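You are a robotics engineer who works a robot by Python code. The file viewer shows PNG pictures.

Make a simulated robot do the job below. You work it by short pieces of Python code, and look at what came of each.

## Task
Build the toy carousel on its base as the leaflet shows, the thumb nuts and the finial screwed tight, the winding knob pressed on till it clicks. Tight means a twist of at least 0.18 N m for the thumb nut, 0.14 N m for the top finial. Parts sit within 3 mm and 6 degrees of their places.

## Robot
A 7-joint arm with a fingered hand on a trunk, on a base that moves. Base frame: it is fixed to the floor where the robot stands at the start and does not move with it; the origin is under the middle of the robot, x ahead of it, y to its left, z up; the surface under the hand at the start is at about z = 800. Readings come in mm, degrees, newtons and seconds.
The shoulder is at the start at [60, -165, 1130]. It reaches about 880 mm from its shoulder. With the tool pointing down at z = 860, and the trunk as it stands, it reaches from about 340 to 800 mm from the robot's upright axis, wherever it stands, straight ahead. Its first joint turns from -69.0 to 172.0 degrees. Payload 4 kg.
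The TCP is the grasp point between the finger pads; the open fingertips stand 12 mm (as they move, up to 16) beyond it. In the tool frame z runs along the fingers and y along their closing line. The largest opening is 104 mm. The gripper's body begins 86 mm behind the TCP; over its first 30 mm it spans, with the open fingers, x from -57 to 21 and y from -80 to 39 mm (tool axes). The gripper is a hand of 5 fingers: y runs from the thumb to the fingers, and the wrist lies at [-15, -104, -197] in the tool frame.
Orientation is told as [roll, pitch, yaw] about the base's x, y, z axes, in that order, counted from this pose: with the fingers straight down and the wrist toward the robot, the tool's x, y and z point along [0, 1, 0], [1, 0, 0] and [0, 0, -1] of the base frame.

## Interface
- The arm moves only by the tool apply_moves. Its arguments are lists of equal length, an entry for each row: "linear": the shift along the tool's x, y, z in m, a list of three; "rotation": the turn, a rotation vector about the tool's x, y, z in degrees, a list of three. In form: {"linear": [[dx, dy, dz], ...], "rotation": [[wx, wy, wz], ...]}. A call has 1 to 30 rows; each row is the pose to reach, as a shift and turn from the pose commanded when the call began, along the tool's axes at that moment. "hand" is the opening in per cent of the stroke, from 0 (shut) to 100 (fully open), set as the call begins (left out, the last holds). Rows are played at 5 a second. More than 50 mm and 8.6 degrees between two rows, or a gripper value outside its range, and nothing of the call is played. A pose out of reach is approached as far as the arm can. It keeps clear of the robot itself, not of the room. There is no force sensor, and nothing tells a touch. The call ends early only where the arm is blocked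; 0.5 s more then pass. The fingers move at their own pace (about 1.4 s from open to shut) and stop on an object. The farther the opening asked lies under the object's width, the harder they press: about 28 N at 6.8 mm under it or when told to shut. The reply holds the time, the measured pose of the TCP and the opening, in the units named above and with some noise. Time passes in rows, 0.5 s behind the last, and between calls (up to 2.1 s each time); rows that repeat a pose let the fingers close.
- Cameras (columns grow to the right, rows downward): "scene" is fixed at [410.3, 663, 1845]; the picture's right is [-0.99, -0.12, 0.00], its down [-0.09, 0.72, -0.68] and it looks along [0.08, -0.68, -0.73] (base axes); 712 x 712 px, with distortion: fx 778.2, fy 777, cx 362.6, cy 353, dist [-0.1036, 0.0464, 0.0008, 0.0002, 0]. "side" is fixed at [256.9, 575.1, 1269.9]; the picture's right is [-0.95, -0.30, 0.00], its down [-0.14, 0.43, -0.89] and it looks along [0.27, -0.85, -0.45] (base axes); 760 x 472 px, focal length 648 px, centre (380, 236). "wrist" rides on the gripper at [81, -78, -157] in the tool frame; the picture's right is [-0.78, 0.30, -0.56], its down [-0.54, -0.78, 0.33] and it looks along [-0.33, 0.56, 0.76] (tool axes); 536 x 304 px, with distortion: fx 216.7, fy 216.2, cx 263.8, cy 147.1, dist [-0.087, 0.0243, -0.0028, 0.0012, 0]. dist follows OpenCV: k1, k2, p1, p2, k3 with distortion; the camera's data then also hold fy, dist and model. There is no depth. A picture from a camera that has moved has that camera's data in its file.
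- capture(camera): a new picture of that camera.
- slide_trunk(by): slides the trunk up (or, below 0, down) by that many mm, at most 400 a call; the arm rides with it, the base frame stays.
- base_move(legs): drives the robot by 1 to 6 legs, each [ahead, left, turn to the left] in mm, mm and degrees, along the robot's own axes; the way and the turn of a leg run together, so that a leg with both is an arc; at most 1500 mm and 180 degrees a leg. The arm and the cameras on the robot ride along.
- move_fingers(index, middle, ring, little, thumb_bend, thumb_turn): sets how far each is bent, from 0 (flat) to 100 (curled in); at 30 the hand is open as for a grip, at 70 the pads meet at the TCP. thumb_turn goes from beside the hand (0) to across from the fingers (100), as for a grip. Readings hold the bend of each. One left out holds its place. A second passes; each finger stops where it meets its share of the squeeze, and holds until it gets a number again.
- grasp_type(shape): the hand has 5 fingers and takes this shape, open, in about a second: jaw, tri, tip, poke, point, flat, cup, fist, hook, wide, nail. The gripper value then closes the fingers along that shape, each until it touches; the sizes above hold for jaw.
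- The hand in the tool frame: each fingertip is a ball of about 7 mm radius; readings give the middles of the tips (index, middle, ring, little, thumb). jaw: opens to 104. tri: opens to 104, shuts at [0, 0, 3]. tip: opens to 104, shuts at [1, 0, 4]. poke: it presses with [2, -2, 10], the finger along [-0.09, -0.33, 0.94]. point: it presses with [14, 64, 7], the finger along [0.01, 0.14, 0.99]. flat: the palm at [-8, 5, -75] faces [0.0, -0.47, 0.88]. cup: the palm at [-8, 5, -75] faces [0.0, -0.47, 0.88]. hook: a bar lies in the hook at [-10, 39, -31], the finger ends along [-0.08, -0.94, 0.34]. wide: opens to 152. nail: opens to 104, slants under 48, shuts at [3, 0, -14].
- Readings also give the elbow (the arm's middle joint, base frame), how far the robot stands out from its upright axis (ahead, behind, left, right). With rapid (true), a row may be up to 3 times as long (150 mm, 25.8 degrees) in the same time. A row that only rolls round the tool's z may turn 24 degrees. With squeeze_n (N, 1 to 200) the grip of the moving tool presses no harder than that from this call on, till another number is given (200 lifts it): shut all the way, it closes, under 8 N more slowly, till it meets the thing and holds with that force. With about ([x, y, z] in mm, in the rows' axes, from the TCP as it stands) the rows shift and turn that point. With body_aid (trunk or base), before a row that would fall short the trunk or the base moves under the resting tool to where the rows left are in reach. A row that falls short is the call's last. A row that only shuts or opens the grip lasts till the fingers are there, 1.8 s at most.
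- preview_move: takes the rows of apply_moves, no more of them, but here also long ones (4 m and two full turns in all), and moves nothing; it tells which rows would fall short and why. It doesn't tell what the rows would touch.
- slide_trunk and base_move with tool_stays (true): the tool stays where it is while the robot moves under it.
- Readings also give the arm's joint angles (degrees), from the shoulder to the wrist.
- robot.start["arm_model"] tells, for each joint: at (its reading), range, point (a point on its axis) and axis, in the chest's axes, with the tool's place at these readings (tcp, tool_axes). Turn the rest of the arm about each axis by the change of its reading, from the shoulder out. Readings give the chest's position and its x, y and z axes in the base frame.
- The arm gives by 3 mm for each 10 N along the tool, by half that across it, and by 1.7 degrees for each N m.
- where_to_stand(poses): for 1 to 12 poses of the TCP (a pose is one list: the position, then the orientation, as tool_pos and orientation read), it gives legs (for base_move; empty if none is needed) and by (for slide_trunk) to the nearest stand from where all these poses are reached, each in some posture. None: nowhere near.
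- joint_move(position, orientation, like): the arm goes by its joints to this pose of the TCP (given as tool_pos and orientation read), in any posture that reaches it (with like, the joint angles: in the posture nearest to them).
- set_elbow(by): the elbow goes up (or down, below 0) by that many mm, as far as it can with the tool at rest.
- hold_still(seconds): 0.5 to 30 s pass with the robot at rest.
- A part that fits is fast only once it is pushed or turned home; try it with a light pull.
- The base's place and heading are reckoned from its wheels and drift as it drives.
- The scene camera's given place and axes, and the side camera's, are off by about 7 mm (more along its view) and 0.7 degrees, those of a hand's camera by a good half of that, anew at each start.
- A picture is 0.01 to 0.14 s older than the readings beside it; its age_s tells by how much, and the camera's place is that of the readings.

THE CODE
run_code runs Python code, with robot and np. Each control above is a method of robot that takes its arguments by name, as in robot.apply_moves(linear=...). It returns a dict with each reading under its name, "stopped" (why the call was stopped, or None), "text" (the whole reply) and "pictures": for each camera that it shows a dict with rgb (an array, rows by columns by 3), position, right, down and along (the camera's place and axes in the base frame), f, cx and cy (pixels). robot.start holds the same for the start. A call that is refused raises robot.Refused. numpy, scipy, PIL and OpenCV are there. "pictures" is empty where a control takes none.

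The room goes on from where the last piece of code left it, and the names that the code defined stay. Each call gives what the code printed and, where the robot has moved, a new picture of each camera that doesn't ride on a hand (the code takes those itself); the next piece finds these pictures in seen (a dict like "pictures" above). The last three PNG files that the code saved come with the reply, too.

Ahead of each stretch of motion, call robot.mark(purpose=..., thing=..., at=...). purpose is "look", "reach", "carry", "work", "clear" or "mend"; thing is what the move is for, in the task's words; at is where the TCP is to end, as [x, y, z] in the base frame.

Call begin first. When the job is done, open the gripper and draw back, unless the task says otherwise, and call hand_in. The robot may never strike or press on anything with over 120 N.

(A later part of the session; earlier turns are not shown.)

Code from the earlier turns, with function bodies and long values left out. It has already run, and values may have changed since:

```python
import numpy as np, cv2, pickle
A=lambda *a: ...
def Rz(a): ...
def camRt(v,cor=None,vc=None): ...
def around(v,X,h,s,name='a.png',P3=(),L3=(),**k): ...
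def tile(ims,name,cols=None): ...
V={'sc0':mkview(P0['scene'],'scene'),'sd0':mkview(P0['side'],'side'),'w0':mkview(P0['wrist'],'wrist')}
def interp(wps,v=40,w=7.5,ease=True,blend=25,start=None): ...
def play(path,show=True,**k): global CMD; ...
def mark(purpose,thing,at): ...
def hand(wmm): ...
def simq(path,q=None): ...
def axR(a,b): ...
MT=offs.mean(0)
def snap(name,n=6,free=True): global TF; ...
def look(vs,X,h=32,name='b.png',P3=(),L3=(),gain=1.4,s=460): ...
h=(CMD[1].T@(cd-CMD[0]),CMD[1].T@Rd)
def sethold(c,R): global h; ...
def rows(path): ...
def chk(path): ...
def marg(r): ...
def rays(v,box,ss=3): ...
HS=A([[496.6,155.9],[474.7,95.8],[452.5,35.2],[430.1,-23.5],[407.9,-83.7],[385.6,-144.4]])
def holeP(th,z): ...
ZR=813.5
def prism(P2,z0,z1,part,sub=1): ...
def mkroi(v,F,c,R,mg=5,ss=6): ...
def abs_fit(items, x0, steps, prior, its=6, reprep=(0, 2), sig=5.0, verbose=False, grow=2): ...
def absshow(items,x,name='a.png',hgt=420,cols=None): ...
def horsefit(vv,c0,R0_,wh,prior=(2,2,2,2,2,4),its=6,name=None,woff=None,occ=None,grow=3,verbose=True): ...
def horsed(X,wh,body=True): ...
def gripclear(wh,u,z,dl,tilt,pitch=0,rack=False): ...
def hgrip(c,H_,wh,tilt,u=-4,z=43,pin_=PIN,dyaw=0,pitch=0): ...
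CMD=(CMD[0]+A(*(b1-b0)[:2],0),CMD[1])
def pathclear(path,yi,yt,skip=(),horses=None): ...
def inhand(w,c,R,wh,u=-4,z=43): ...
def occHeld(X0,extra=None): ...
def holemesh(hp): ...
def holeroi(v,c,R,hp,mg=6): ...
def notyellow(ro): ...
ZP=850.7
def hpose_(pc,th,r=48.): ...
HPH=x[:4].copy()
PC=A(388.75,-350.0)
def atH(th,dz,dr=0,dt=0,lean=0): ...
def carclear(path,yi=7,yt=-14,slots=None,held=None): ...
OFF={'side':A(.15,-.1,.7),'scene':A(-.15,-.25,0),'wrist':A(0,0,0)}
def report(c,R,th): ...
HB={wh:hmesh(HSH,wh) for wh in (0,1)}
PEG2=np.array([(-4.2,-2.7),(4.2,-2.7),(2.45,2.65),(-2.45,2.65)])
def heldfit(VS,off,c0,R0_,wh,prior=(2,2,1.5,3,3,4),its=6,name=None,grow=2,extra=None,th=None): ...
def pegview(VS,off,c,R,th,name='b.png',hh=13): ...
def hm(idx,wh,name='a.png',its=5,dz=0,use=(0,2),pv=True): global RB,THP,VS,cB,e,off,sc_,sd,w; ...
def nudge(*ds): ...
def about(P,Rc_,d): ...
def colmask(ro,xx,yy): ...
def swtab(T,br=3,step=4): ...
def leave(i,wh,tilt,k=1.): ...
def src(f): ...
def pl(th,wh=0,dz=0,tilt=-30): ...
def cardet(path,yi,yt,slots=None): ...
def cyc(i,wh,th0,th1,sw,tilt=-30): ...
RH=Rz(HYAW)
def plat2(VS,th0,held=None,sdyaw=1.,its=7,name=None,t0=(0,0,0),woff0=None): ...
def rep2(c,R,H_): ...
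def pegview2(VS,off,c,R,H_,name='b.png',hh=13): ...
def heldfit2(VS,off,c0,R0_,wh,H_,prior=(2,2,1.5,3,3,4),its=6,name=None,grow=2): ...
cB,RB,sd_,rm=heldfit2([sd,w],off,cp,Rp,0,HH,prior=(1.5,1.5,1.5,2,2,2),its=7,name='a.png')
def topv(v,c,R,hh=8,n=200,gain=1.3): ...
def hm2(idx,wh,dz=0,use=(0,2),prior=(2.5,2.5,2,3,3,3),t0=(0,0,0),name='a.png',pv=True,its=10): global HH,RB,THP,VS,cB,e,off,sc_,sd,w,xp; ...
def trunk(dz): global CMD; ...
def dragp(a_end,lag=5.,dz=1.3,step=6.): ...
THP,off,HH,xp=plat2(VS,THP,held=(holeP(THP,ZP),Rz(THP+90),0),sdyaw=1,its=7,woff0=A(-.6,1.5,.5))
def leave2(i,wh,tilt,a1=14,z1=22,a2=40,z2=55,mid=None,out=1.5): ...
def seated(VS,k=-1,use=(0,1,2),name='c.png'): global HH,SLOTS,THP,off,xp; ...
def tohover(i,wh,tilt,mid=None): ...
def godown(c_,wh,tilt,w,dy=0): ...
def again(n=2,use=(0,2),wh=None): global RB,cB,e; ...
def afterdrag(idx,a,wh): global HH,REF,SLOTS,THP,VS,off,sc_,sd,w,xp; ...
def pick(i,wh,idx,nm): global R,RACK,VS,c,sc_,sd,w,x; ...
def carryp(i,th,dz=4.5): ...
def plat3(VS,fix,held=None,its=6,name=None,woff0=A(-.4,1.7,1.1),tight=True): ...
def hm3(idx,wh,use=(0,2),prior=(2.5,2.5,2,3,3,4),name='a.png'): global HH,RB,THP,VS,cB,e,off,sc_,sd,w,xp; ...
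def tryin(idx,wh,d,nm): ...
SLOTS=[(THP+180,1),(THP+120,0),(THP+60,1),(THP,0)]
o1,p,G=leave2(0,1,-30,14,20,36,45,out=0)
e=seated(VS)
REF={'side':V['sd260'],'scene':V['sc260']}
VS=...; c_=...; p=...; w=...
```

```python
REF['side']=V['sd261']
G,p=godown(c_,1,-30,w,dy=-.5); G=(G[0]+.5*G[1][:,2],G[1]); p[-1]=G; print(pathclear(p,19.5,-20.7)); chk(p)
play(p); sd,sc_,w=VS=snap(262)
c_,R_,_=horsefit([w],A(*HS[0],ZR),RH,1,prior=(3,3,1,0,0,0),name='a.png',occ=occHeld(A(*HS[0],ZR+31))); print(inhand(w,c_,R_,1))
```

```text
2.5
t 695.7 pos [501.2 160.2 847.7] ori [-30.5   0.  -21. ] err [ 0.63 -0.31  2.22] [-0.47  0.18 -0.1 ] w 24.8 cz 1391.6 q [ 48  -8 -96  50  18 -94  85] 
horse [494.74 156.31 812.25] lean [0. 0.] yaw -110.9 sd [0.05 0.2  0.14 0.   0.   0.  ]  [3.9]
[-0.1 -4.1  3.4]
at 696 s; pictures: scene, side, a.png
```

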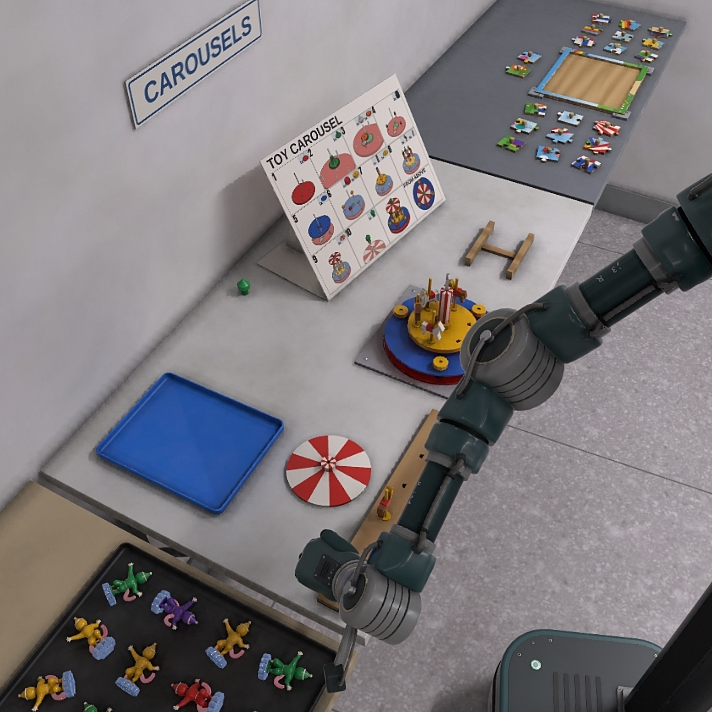

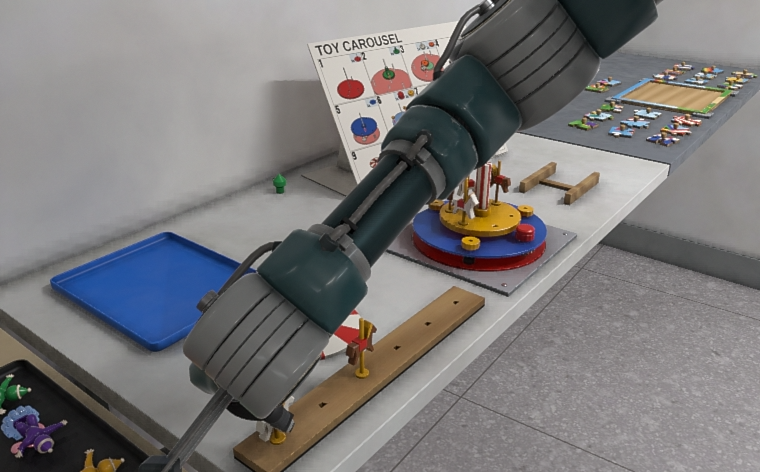

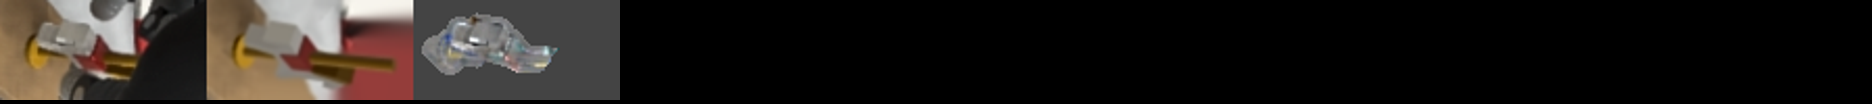

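```python
G=(CMD[0]+CMD[1]@A(0,-1.3,.7),CMD[1]); play([G],hand=hand(17),squeeze_n=9)
pick(0,1,263,'white horse')
p=carryp(0,THP); print(len(p),carclear(p,8,-15,held=1)); print(marg(simq(p))); chk(p)
```

```text
t 696.3 pos [499.7 161.4 846.1] ori [-30.5   0.1 -21. ] err [0.47 0.75 1.23] [-0.43  0.27 -0.1 ] w 21.0 cz 1391.4 q [ 48  -8 -96  50  18 -94  85] 
t 697.0 pos [497.9 161.2 846.6] ori [-30.5   0.  -21. ] err [-1.33  0.55  1.73] [-0.47  0.18 -0.1 ] w 13.5 cz 1391.4 q [ 48  -8 -96  50  18 -94  85] 
[1.3, 9.3, 1.8] [0.1, -11.2, 1.9]
t 698.5 pos [499.4 160.2 869. ] ori [-30.5   0.  -21. ] err [ 0.17 -0.45  0.13] [-0.47  0.18 -0.1 ] w 9.3 cz 1391.8 q [ 50  -6 -95  56  18 -98  85] 
[1.1, 9.6, 4.2] [0.3, -11.7, 2.8]
horse [495.45 154.46 836.33] lean [ 1.47 -0.1 ] yaw -114.1 sd [0.15 0.26 0.23 0.15 0.27 0.28] woff [-0.    0.54 -1.01] [4.9 4.7]
horse [495.43 154.58 836.44] lean [ 1.53 -0.09] yaw -114.5 sd [0.16 0.25 0.23 0.15 0.25 0.29] woff [-0.19  1.07 -0.71] [4.7 4.5]
[-0.6 -1.1  2.7]
2 [450.9  35.8] horse [450.63  35.81 813.47] lean [0. 0.] yaw -110.9 sd [0.03 0.07 0.04 0.   0.   0.  ]  [4.2]
(array([11.28, -2.17, 31.82]), array([[-0.87, -0.04, -0.49],
       [-0.06,  1.  ,  0.03],
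       [ 0.49,  0.05, -0.87]]))
19 [91, 93, 72, 53, 32, 33, 52, 80, 108, 139, 122, 96, 75, 61, 54, 46, 32, 13, 4]
(array([113,  20,  27,  15, 136,   4,  81]), np.float64(0.04), array([  56,   84, -120,  105,  -26,  -40,   91]))
at 698 s; pictures: scene, side, a.png, b.png
```

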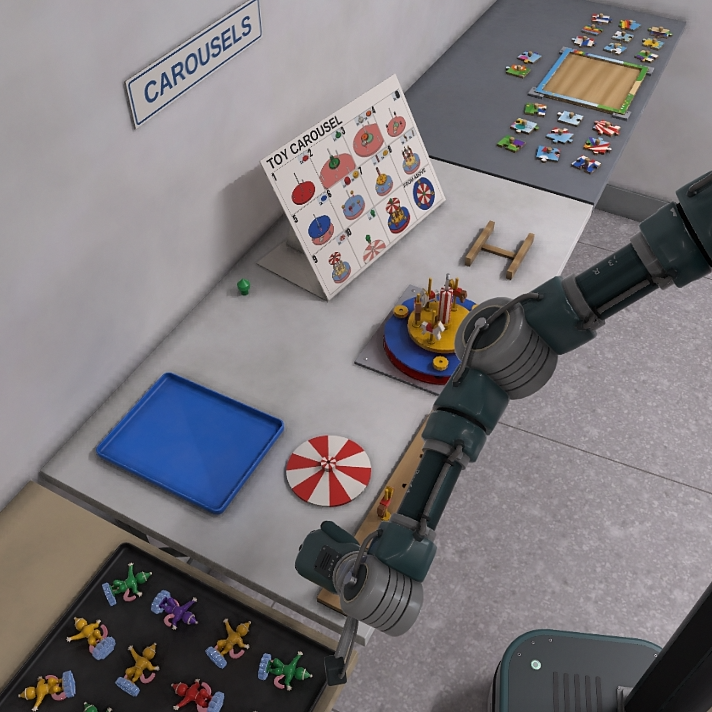

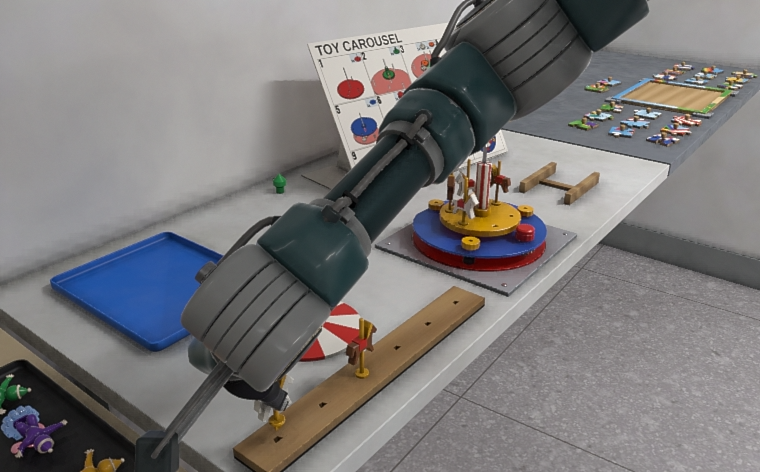

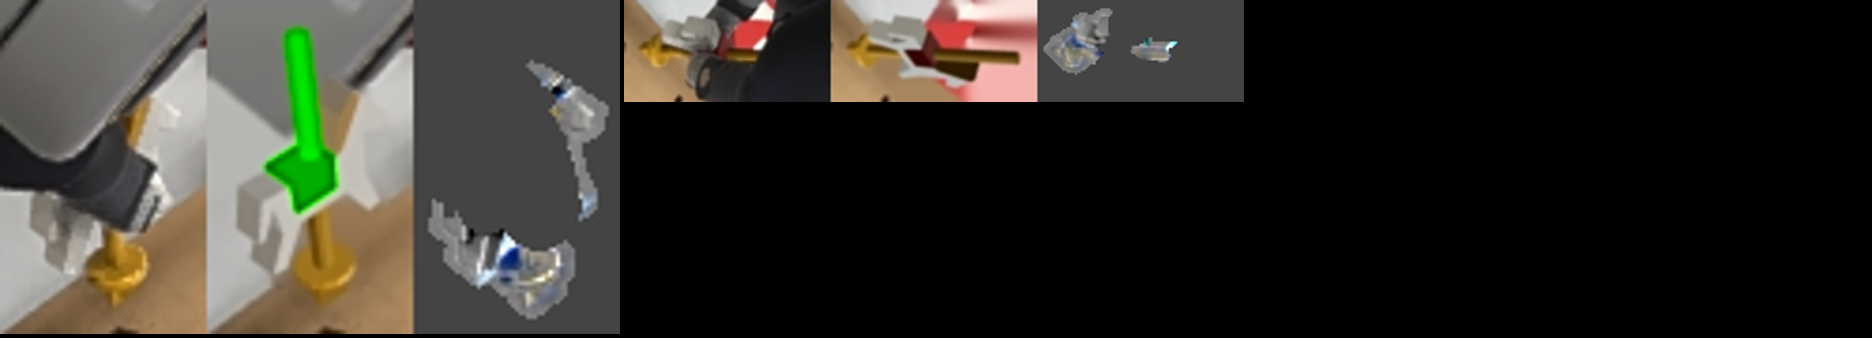

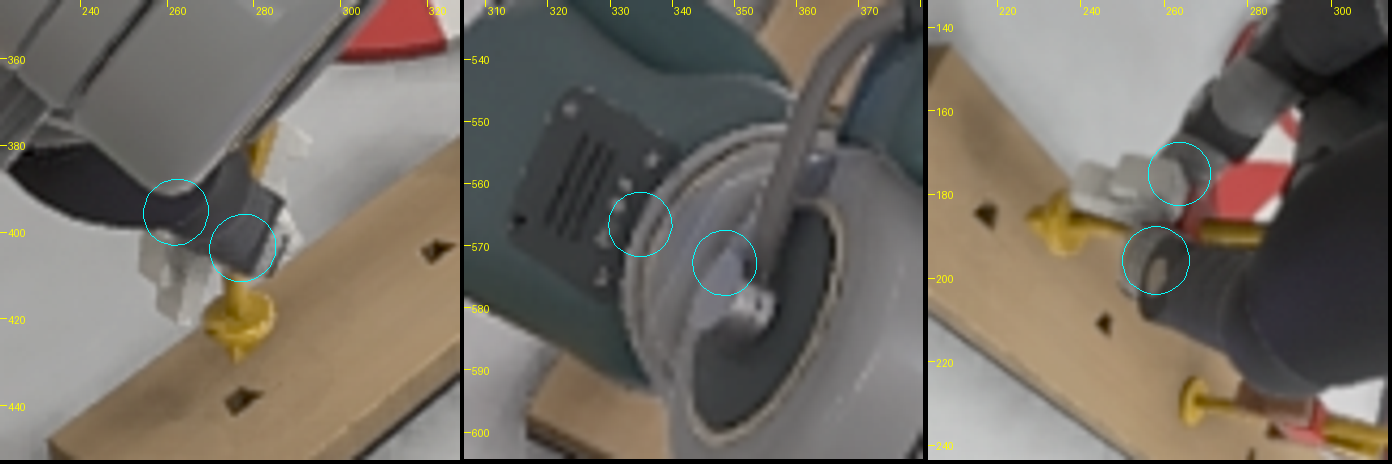

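```python
FIX=np.r_[188.05,-.3,-.1,0,0,.03]; THP=188.05
p=carryp(0,THP,5); chk(p); play(p+[p[-1]]); hm3(264,1); again(1,wh=1)
```

```text
t 702.9 pos [ 339.4 -350.   898.7] ori [-29.5   0.1  11.3] err [-3.87 -0.58  1.14] [-0.07  0.06 -0.36] w 8.4 cz 1394.7 q [  50   84 -114  106  -26  -42   89] 
holes [1, 1, 1] woff [-0.73  1.73  1.7 ] [0.41 0.31 0.45]
tip {'fwd': -2.54, 'inw': 0.49, 'up': 4.56, 'lf': 2.73, 'li': 0.13, 'yaw': 2.76}
  vs cmd [-1.17  0.92 -0.42] [6.  5.2] [[1.1, 9.6, 4.2], [0.3, -11.7, 2.8]]
[5.79 5.03] [0.06 0.13 0.12] tip {'fwd': -2.34, 'inw': 0.56, 'up': 4.42, 'lf': 2.67, 'li': 0.09, 'yaw': 2.62}
at 703 s; pictures: scene, side, a.png, b.png
```

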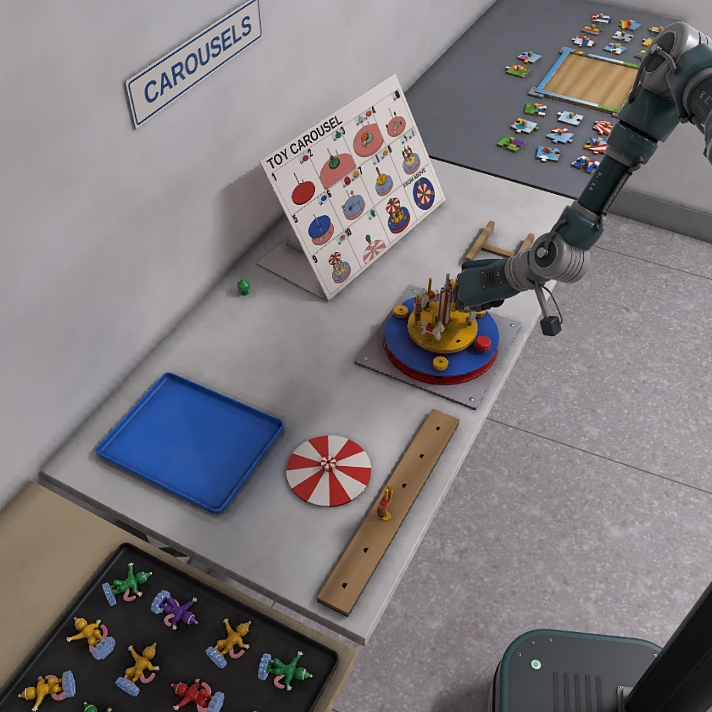

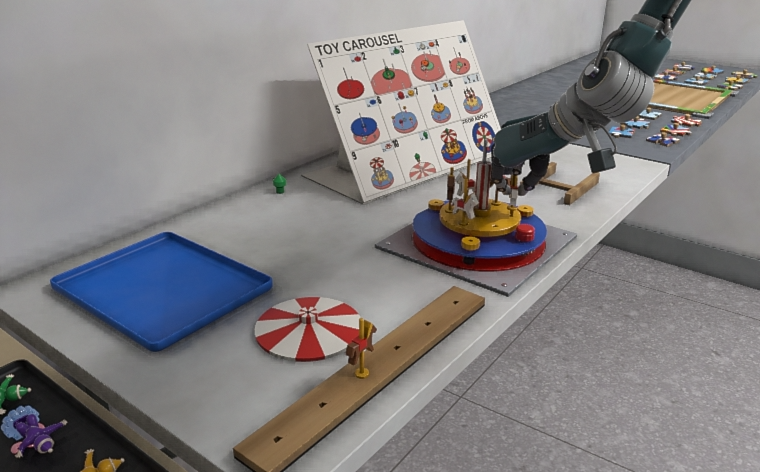

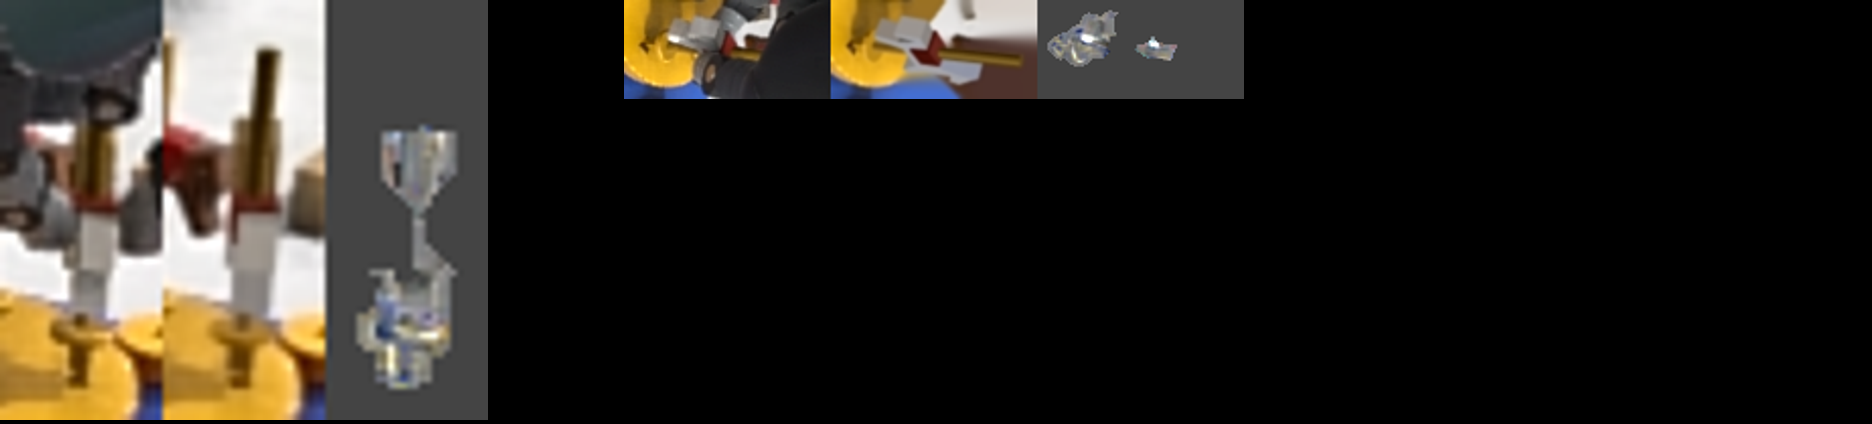

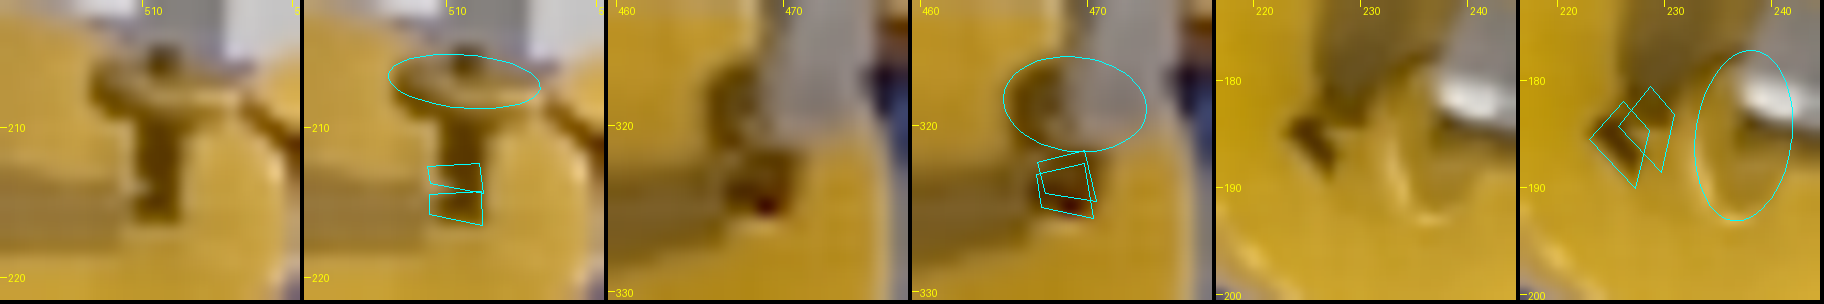

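```python
def heldfit3(VS,fix,woff0,c0,R0_,wh,prior=(2.5,2.5,2,3,3,4),its=6,name=None,grow=2,wsd=(1.,1.,.8)):
    pc0=A(*PC,ZP)+A(fix[1],fix[2],fix[5]); H_=hpose_(pc0,fix[0])
    piv=A(0,0,20); items=[]; X0=c0+A(0,0,43-11.8*wh); ch,Rh=H_; Op=holemesh(HPH)[-1][0]@Rh.T+ch+.05*Rh[:,2]
    def pose(x): R=axR(-x[4],x[3])@Rz(x[5])@R0_; return c0+R0_@piv+x[:3]-R@piv,R
    of=lambda v,x: x[6:9] if v['cam']=='wrist' else OFF[v['cam']]
    def mesh(c,R,v):
        F=HB[wh]+prism(PEG2*A(.94,.9),-float(np.clip((c-ch)@Rh[:,2]+.3,.1,8.6)),0,6)[1:]
        O_=(Op-c)@R; m_=O_.mean(0)
        if v['cam']=='wrist': F=F+[(np.array([O_[i],O_[(i+1)%4],m_]),R.T@A(0,0,1.),7) for i in range(4)]
        return F
    def ex(ro,xx,yy):
        t,D,_=rays(ro.v,ro.box,1); pc=pc0+of(ro.v,x0); d0=np.linalg.norm(X0-t); m=np.zeros(len(D),bool)
        for s_ in (np.arange(d0-125,d0-22,3) if SLOTS else []):
            P_=t+s_*D
            for th_,w_ in SLOTS:
                c,R=hpose_(pc,th_); Y=(P_-c)@R; k=(np.abs(Y[:,1])<10)&(np.abs(Y[:,0])<26)&(Y[:,2]>-3)&(Y[:,2]<77)
                if k.any(): m[k]|=horsed(Y[k],w_)<3
        return m.reshape(xx.shape)
    oc=occHeld(X0,ex); x0=np.r_[np.zeros(6),woff0]
    for v in VS:
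        def fn(x,v=v): c,R=pose(x); return mesh(c,R,v),c+of(v,x),R
        ro=mkroi(v,*fn(x0),7); ro.ref=REF.get(v['cam']); M=oc(ro); items.append((ro,fn,list(range(9 if v['cam']=='wrist' else 6)),lambda ro,M=M:M))
        if v['cam']=='wrist':
            Fh=holemesh(HPH)
            for j in range(1,6):
                if any(abs((fix[0]+60*j-s_[0]+180)%360-180)<25 for s_ in SLOTS): continue
                cj,Rj=hpose_(pc0,fix[0]+60*j); ro=holeroi(v,cj+woff0,Rj,HPH)
                if ro is not None and notyellow(ro).mean()<.4: items.append((ro,lambda x,cj=cj,Rj=Rj:(Fh,cj+x[6:9],Rj),[6,7,8],notyellow))
    x,sd_,rm=abs_fit(items,x0,A(.35,.35,.35,.7,.7,1.5,.3,.3,.3),(x0,np.r_[prior,wsd]),its=its,reprep=(0,2,4),grow=grow); c,R=pose(x)
    if name: absshow(items,x,name)
    return c,R,x[6:],H_,sd_,rm
def hm4(idx,wh,use=(0,2),name='a.png',n=3):
    global VS,sd,sc_,w,THP,off,cB,RB,e,HH
    VS=snap(idx) if 'w%s'%idx not in V else [V[k+str(idx)] for k in ('sd','sc','w')]; sd,sc_,w=VS; cp=CMD[0]+CMD[1]@h[0]; Rp=CMD[1]@h[1]; c,R=cp,Rp; wo=A(-.4,1.7,1.2)
    for g in (3,2,2,2,2)[:n]: c,R,wo,HH,sd_,rm=heldfit3([VS[k] for k in use],FIX,wo,c,R,wh,grow=g,name=name)
    off={'side':OFF['side'],'scene':OFF['scene'],'wrist':wo}; THP=FIX[0]
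    cB,RB=c,R; e=rep2(cB,RB,HH); print('  vs cmd',np.round(cB-cp,2),'woff',np.round(wo,2),np.round(rm,1),np.round(sd_[:3],2),w['tips'][[0,4]].tolist()); pegview2(VS,off,cB,RB,HH)
hm4(264,1,n=4)
```

```text
tip {'fwd': -1.7, 'inw': 0.17, 'up': 4.19, 'lf': 3.29, 'li': 0.53, 'yaw': 2.02}
  vs cmd [-1.3  -0.04 -0.79] woff [ 1.18  0.29 -0.49] [5.5 5.1 3. ] [0.06 0.15 0.1 ] [[1.1, 9.6, 4.2], [0.3, -11.7, 2.8]]
at 703 s; pictures: a.png, b.png
```

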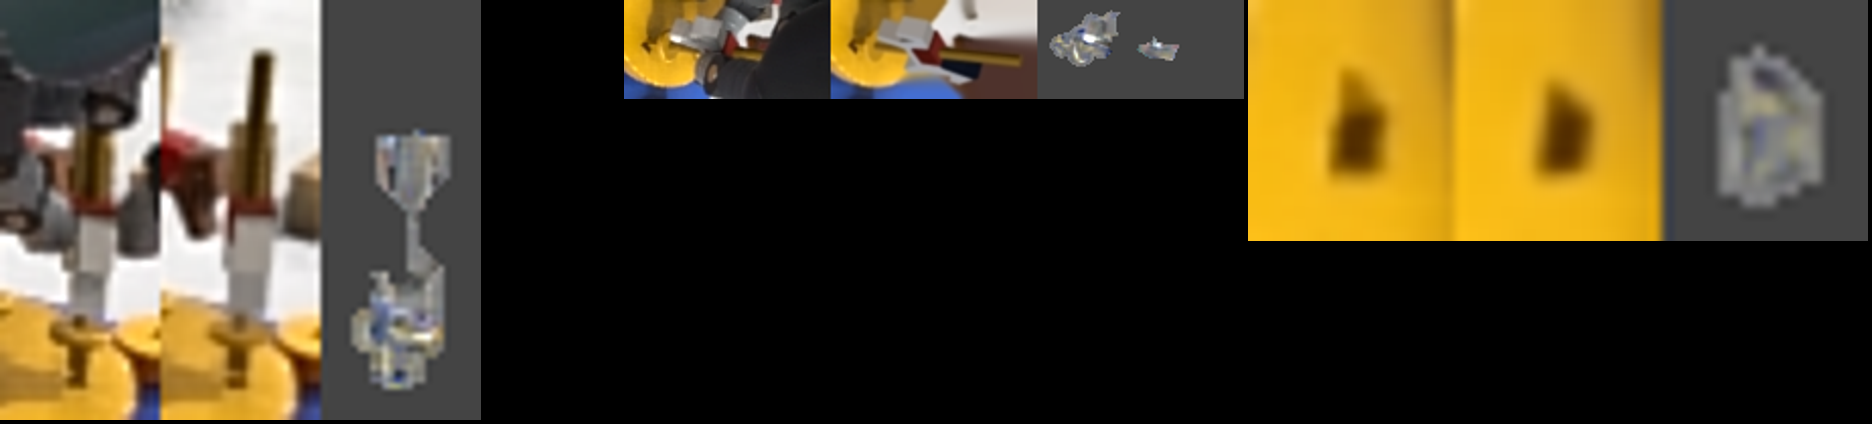

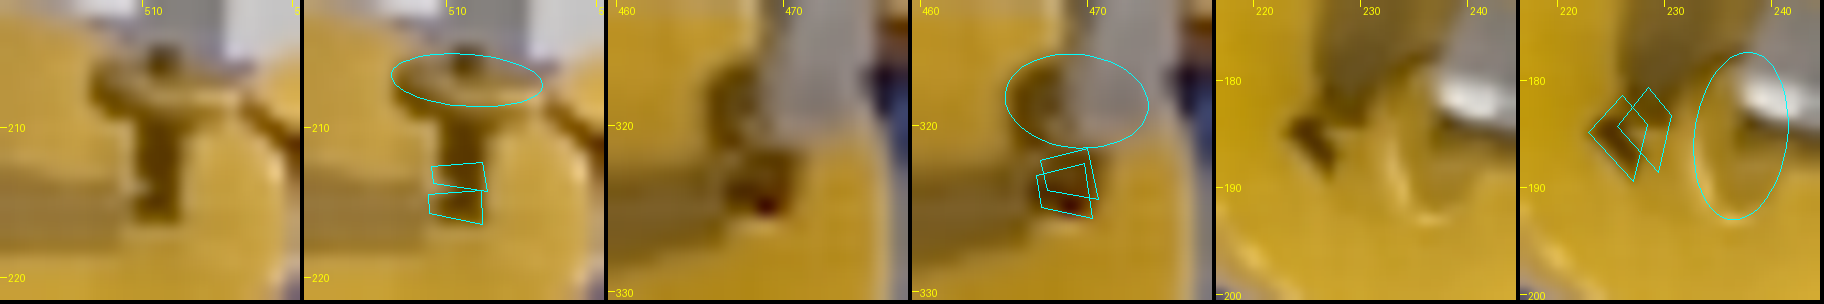

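```python
Rh=Rz(THP+90); sethold(cB,RB); T=atH(THP,2.7,.5,.4,1.8); p=interp([T],v=4,w=2.5); print(len(p),carclear(p,9.6,-12,held=1)); play(p+[T]); hm4(265,1,n=4)
```

```text
3 [4, 3, 3]
t 703.8 pos [ 340.7 -348.5  896.3] ori [-32.7   1.8   9.6] err [-3.37  0.5   0.73] [-0.03  0.29 -0.04] w 8.4 cz 1394.7 q [  50   82 -114  107  -21  -47   84] 
tip {'fwd': -0.63, 'inw': 0.3, 'up': 3.44, 'lf': -0.15, 'li': 1.69, 'yaw': 1.06}
  vs cmd [0.33 1.06 0.77] woff [ 1.48 -0.3  -1.32] [5.3 5.  4.9] [0.06 0.18 0.12] [[1.1, 9.6, 4.2], [0.3, -11.7, 2.8]]
at 704 s; pictures: scene, side, a.png, b.png
```

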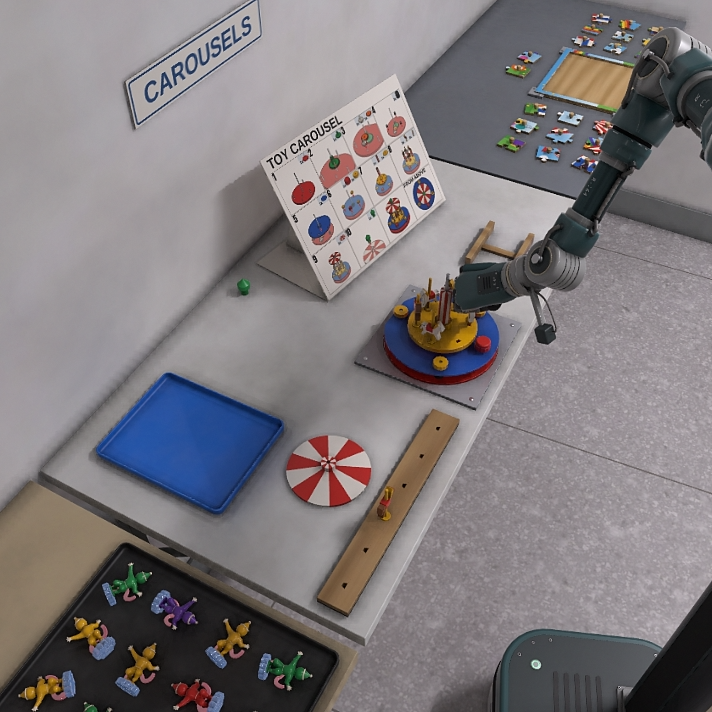

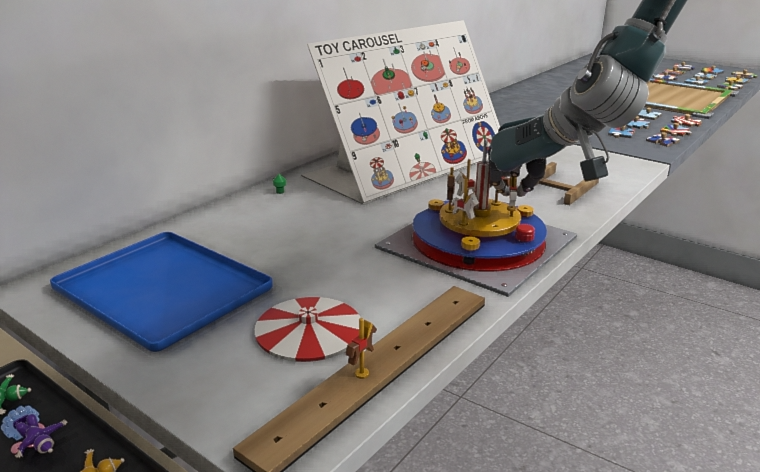

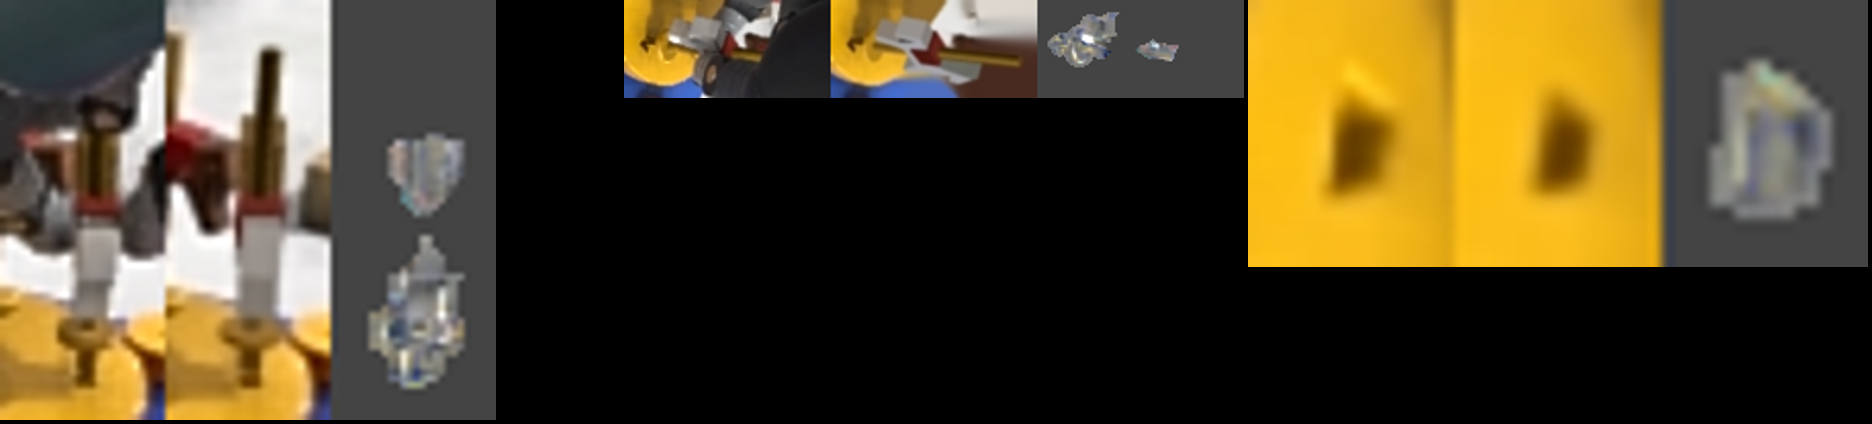

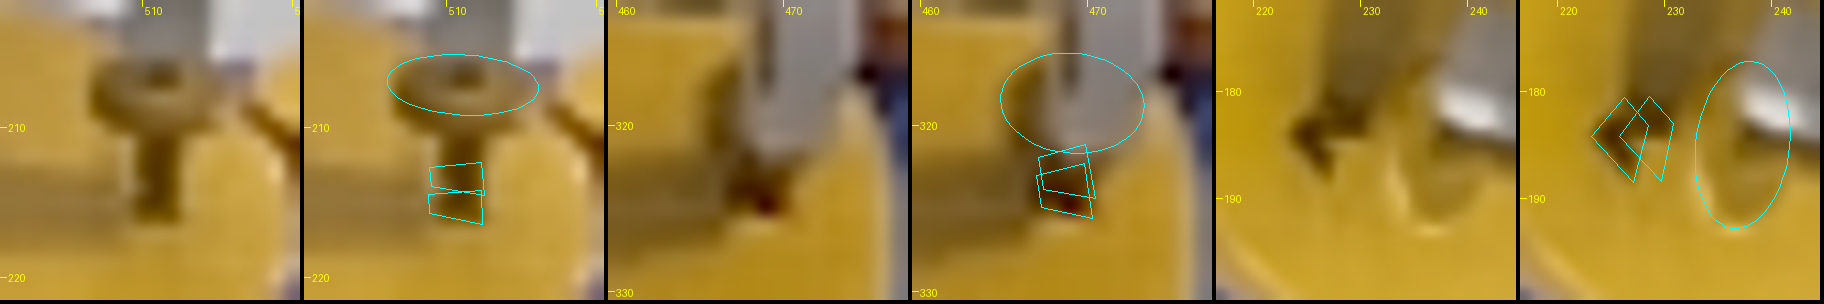

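```python
sethold(cB,RB); mark('work','white horse',CMD[0]+A(0,0,-12)); trunk(-5.4); hm4(266,1,n=3)
tile([around(V[k],A(*PC,870),50,6,ret=True,gain=1.2) for k in ('sd265','sd266')],'c.png')
```

```text
t 704.4 pos [ 341.3 -347.9  891.5] ori [-32.6   1.7   9.6] err [-2.77  1.1   1.33] [ 0.08  0.21 -0.04] w 8.4 cz 1390.8 q [  51   82 -115  107  -21  -47   84] 
tip {'fwd': -0.13, 'inw': 0.65, 'up': -2.04, 'lf': -0.26, 'li': 1.04, 'yaw': 1.67}
  vs cmd [ 0.32 -0.44 -0.08] woff [0.84 1.15 0.02] [5.7 4.8 4.4] [0.08 0.18 0.14] [[1.1, 9.6, 4.2], [0.3, -11.7, 2.8]]
at 705 s; pictures: scene, side, a.png, b.png, c.png
```

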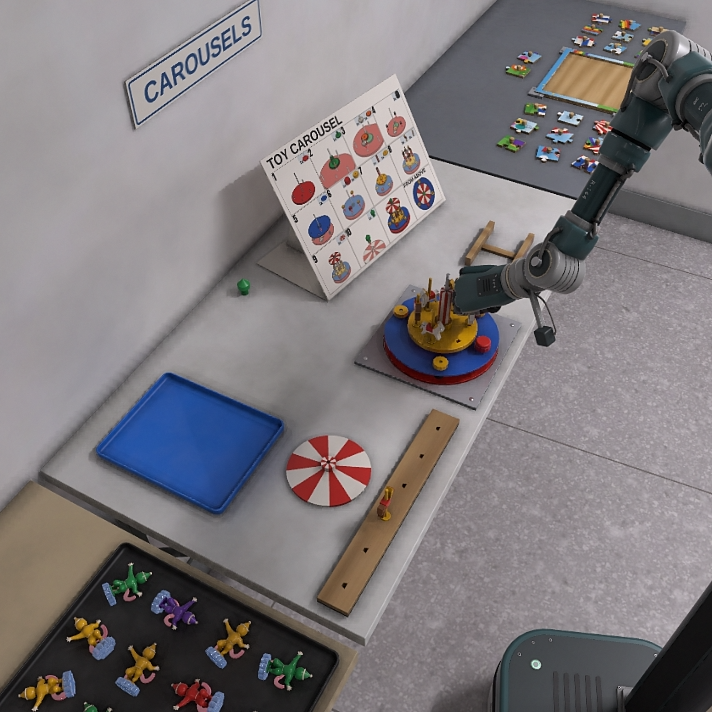

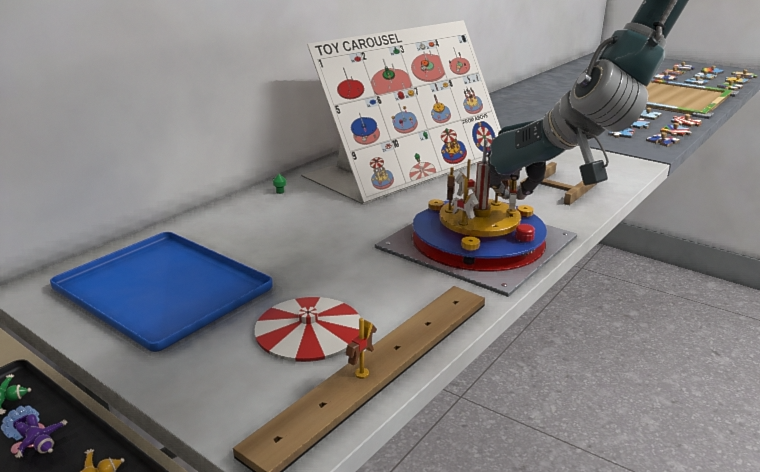

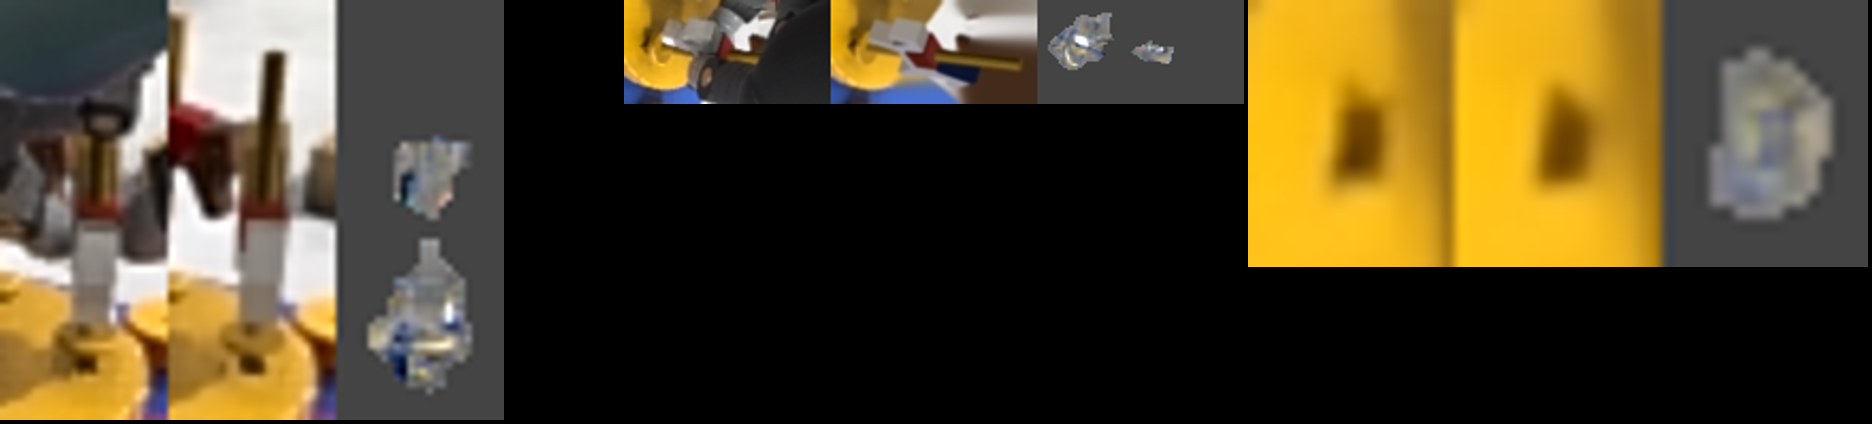

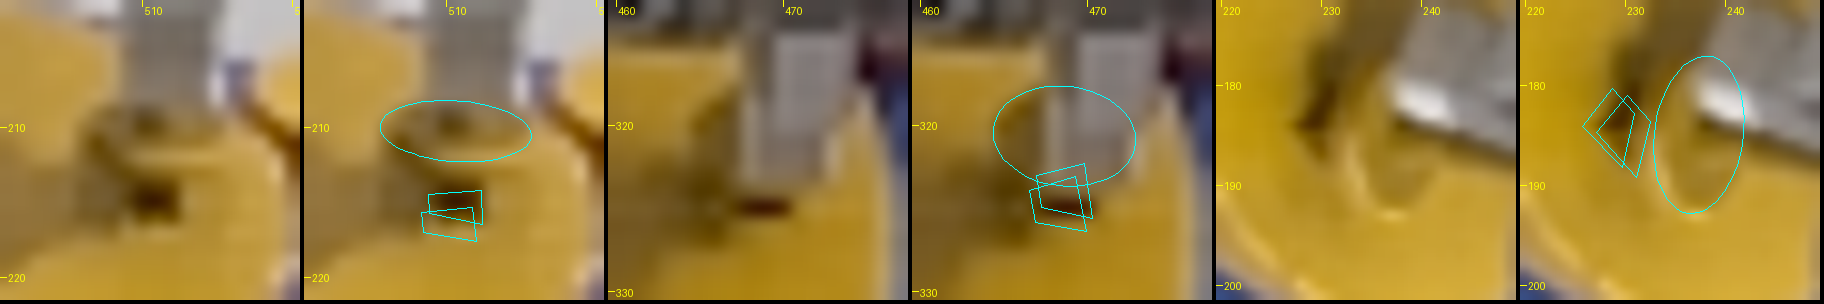

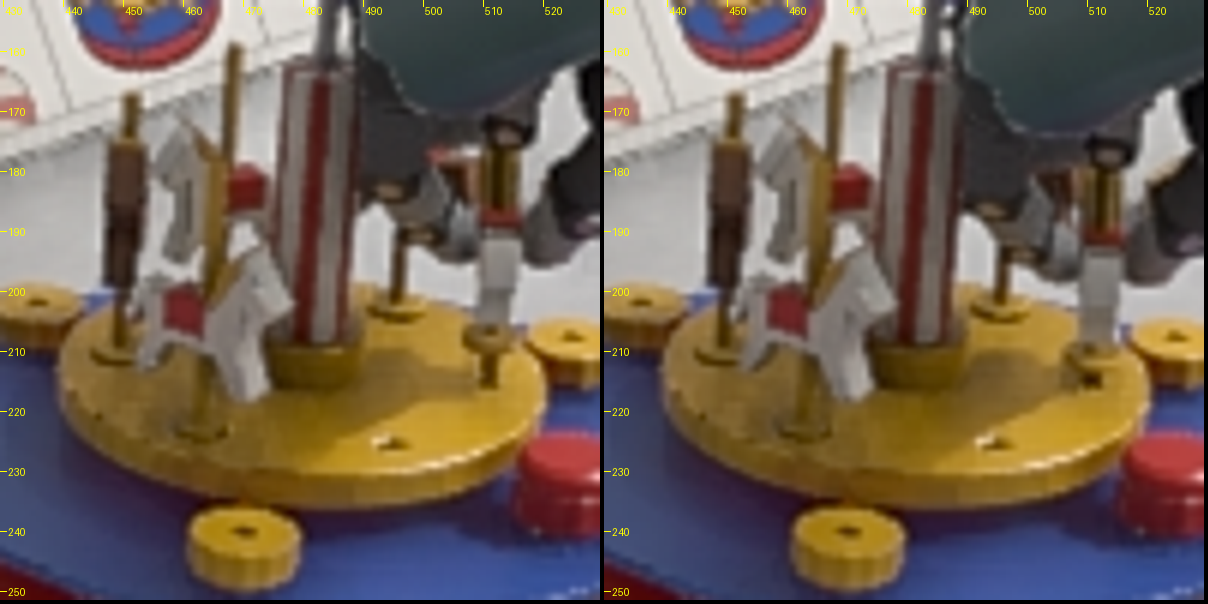

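```python
sethold(cB,RB); p=[atH(THP,-3.5,0,0,.8),atH(THP,-6,0,0,.4),atH(THP,-8.9,0,0,.3)]; chk(p); play(p+[p[-1]]); hm4(267,1,n=2)
def vis(th,cam,pts):
    c,R=hpose_(A(*PC,ZP),th); out=[]
    for q in pts:
        X=c+R@A(*q); d=cam-X; d/=np.linalg.norm(d); P_=X+np.arange(12,130,1.5)[:,None]*d; cn,Rn=hpose_(A(*PC,ZP),th-60); out.append(round(float(horsed((P_-cn)@Rn,1).min()),1))
    return out
pts=[(0,0,0),(0,0,6),(0,0,12),(0,0,25),(0,0,45)]
for th in (175,180,186,192,198,204,210):
    G=hgrip(holeP(th,ZP+11),th+90,0,-22); print(th,'side',vis(th,camRt(sd)[1],pts),'scene',vis(th,camRt(sc_)[1],pts),'wrist',vis(th,G[0]+G[1]@MT,pts))
for t in (-30,-26,-22,-18): print(t,gripclear(0,-4,43,0,t),gripclear(0,-4,43,0,t,pitch=-3))
```

```text
t 705.6 pos [ 340.3 -348.8  884.9] ori [-32.6   1.2   7.9] err [-3.15  0.64  1.55] [-0.17  0.42 -0.07] w 8.4 cz 1391.2 q [  50   81 -115  106  -21  -48   86] 
tip {'fwd': -0.59, 'inw': 0.75, 'up': -8.15, 'lf': -1.18, 'li': -0.81, 'yaw': 1.41}
  vs cmd [0.17 0.74 0.78] woff [0.23 1.82 1.31] [7.6 4.7 4. ] [0.11 0.2  0.15] [[1.1, 9.6, 4.2], [0.3, -11.7, 2.8]]
175 side [14.4, 15.8, 13.7, 9.4, 18.5] scene [5.3, 3.9, 5.7, 11.4, 22.8] wrist [20.1, 19.4, 19.3, 19.8, 25.7]
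180 side [11.3, 12.9, 11.1, 6.3, 16.4] scene [2.4, 1.0, 3.6, 10.1, 20.4] wrist [20.1, 19.4, 19.3, 19.8, 25.7]
186 side [7.6, 9.3, 8.5, 2.7, 13.6] scene [0.3, -1.6, 1.4, 8.7, 16.9] wrist [20.1, 19.4, 19.3, 19.8, 25.7]
192 side [3.9, 5.5, 6.0, -0.4, 10.8] scene [-0.5, -2.9, -0.5, 7.1, 13.8] wrist [20.1, 19.4, 19.3, 19.8, 25.7]
198 side [0.3, 1.5, 1.9, -2.7, 8.9] scene [-3.3, -4.0, -2.5, 4.4, 11.3] wrist [20.1, 19.4, 19.3, 19.8, 25.7]
204 side [-2.2, -1.5, -1.2, -2.9, 6.9] scene [-2.0, -1.8, -1.5, -0.5, 9.9] wrist [20.1, 19.4, 19.3, 19.8, 25.7]
210 side [-1.2, -2.9, -4.5, -3.0, 2.1] scene [0.3, 0.3, 0.3, 0.3, 9.9] wrist [20.1, 19.4, 19.3, 19.8, 25.7]
-30 {'pole': 3.2, 'col': -11.4, 'F': 3.2, 'R': -3.6} {'pole': 3.7, 'col': -10.9, 'F': 1.7, 'R': -1.5}
-26 {'pole': 2.4, 'col': -12.7, 'F': 3.6, 'R': -1.5} {'pole': 2.8, 'col': -11.8, 'F': 1.8, 'R': 0.4}
-22 {'pole': 1.9, 'col': -8.3, 'F': 4.3, 'R': 0.7} {'pole': 2.3, 'col': -7.4, 'F': 2.4, 'R': 2.5}
-18 {'pole': 1.7, 'col': -2.1, 'F': 5.4, 'R': 3.0} {'pole': 2.1, 'col': -1.5, 'F': 3.6, 'R': 4.3}
at 706 s; pictures: scene, side, a.png, b.png
```

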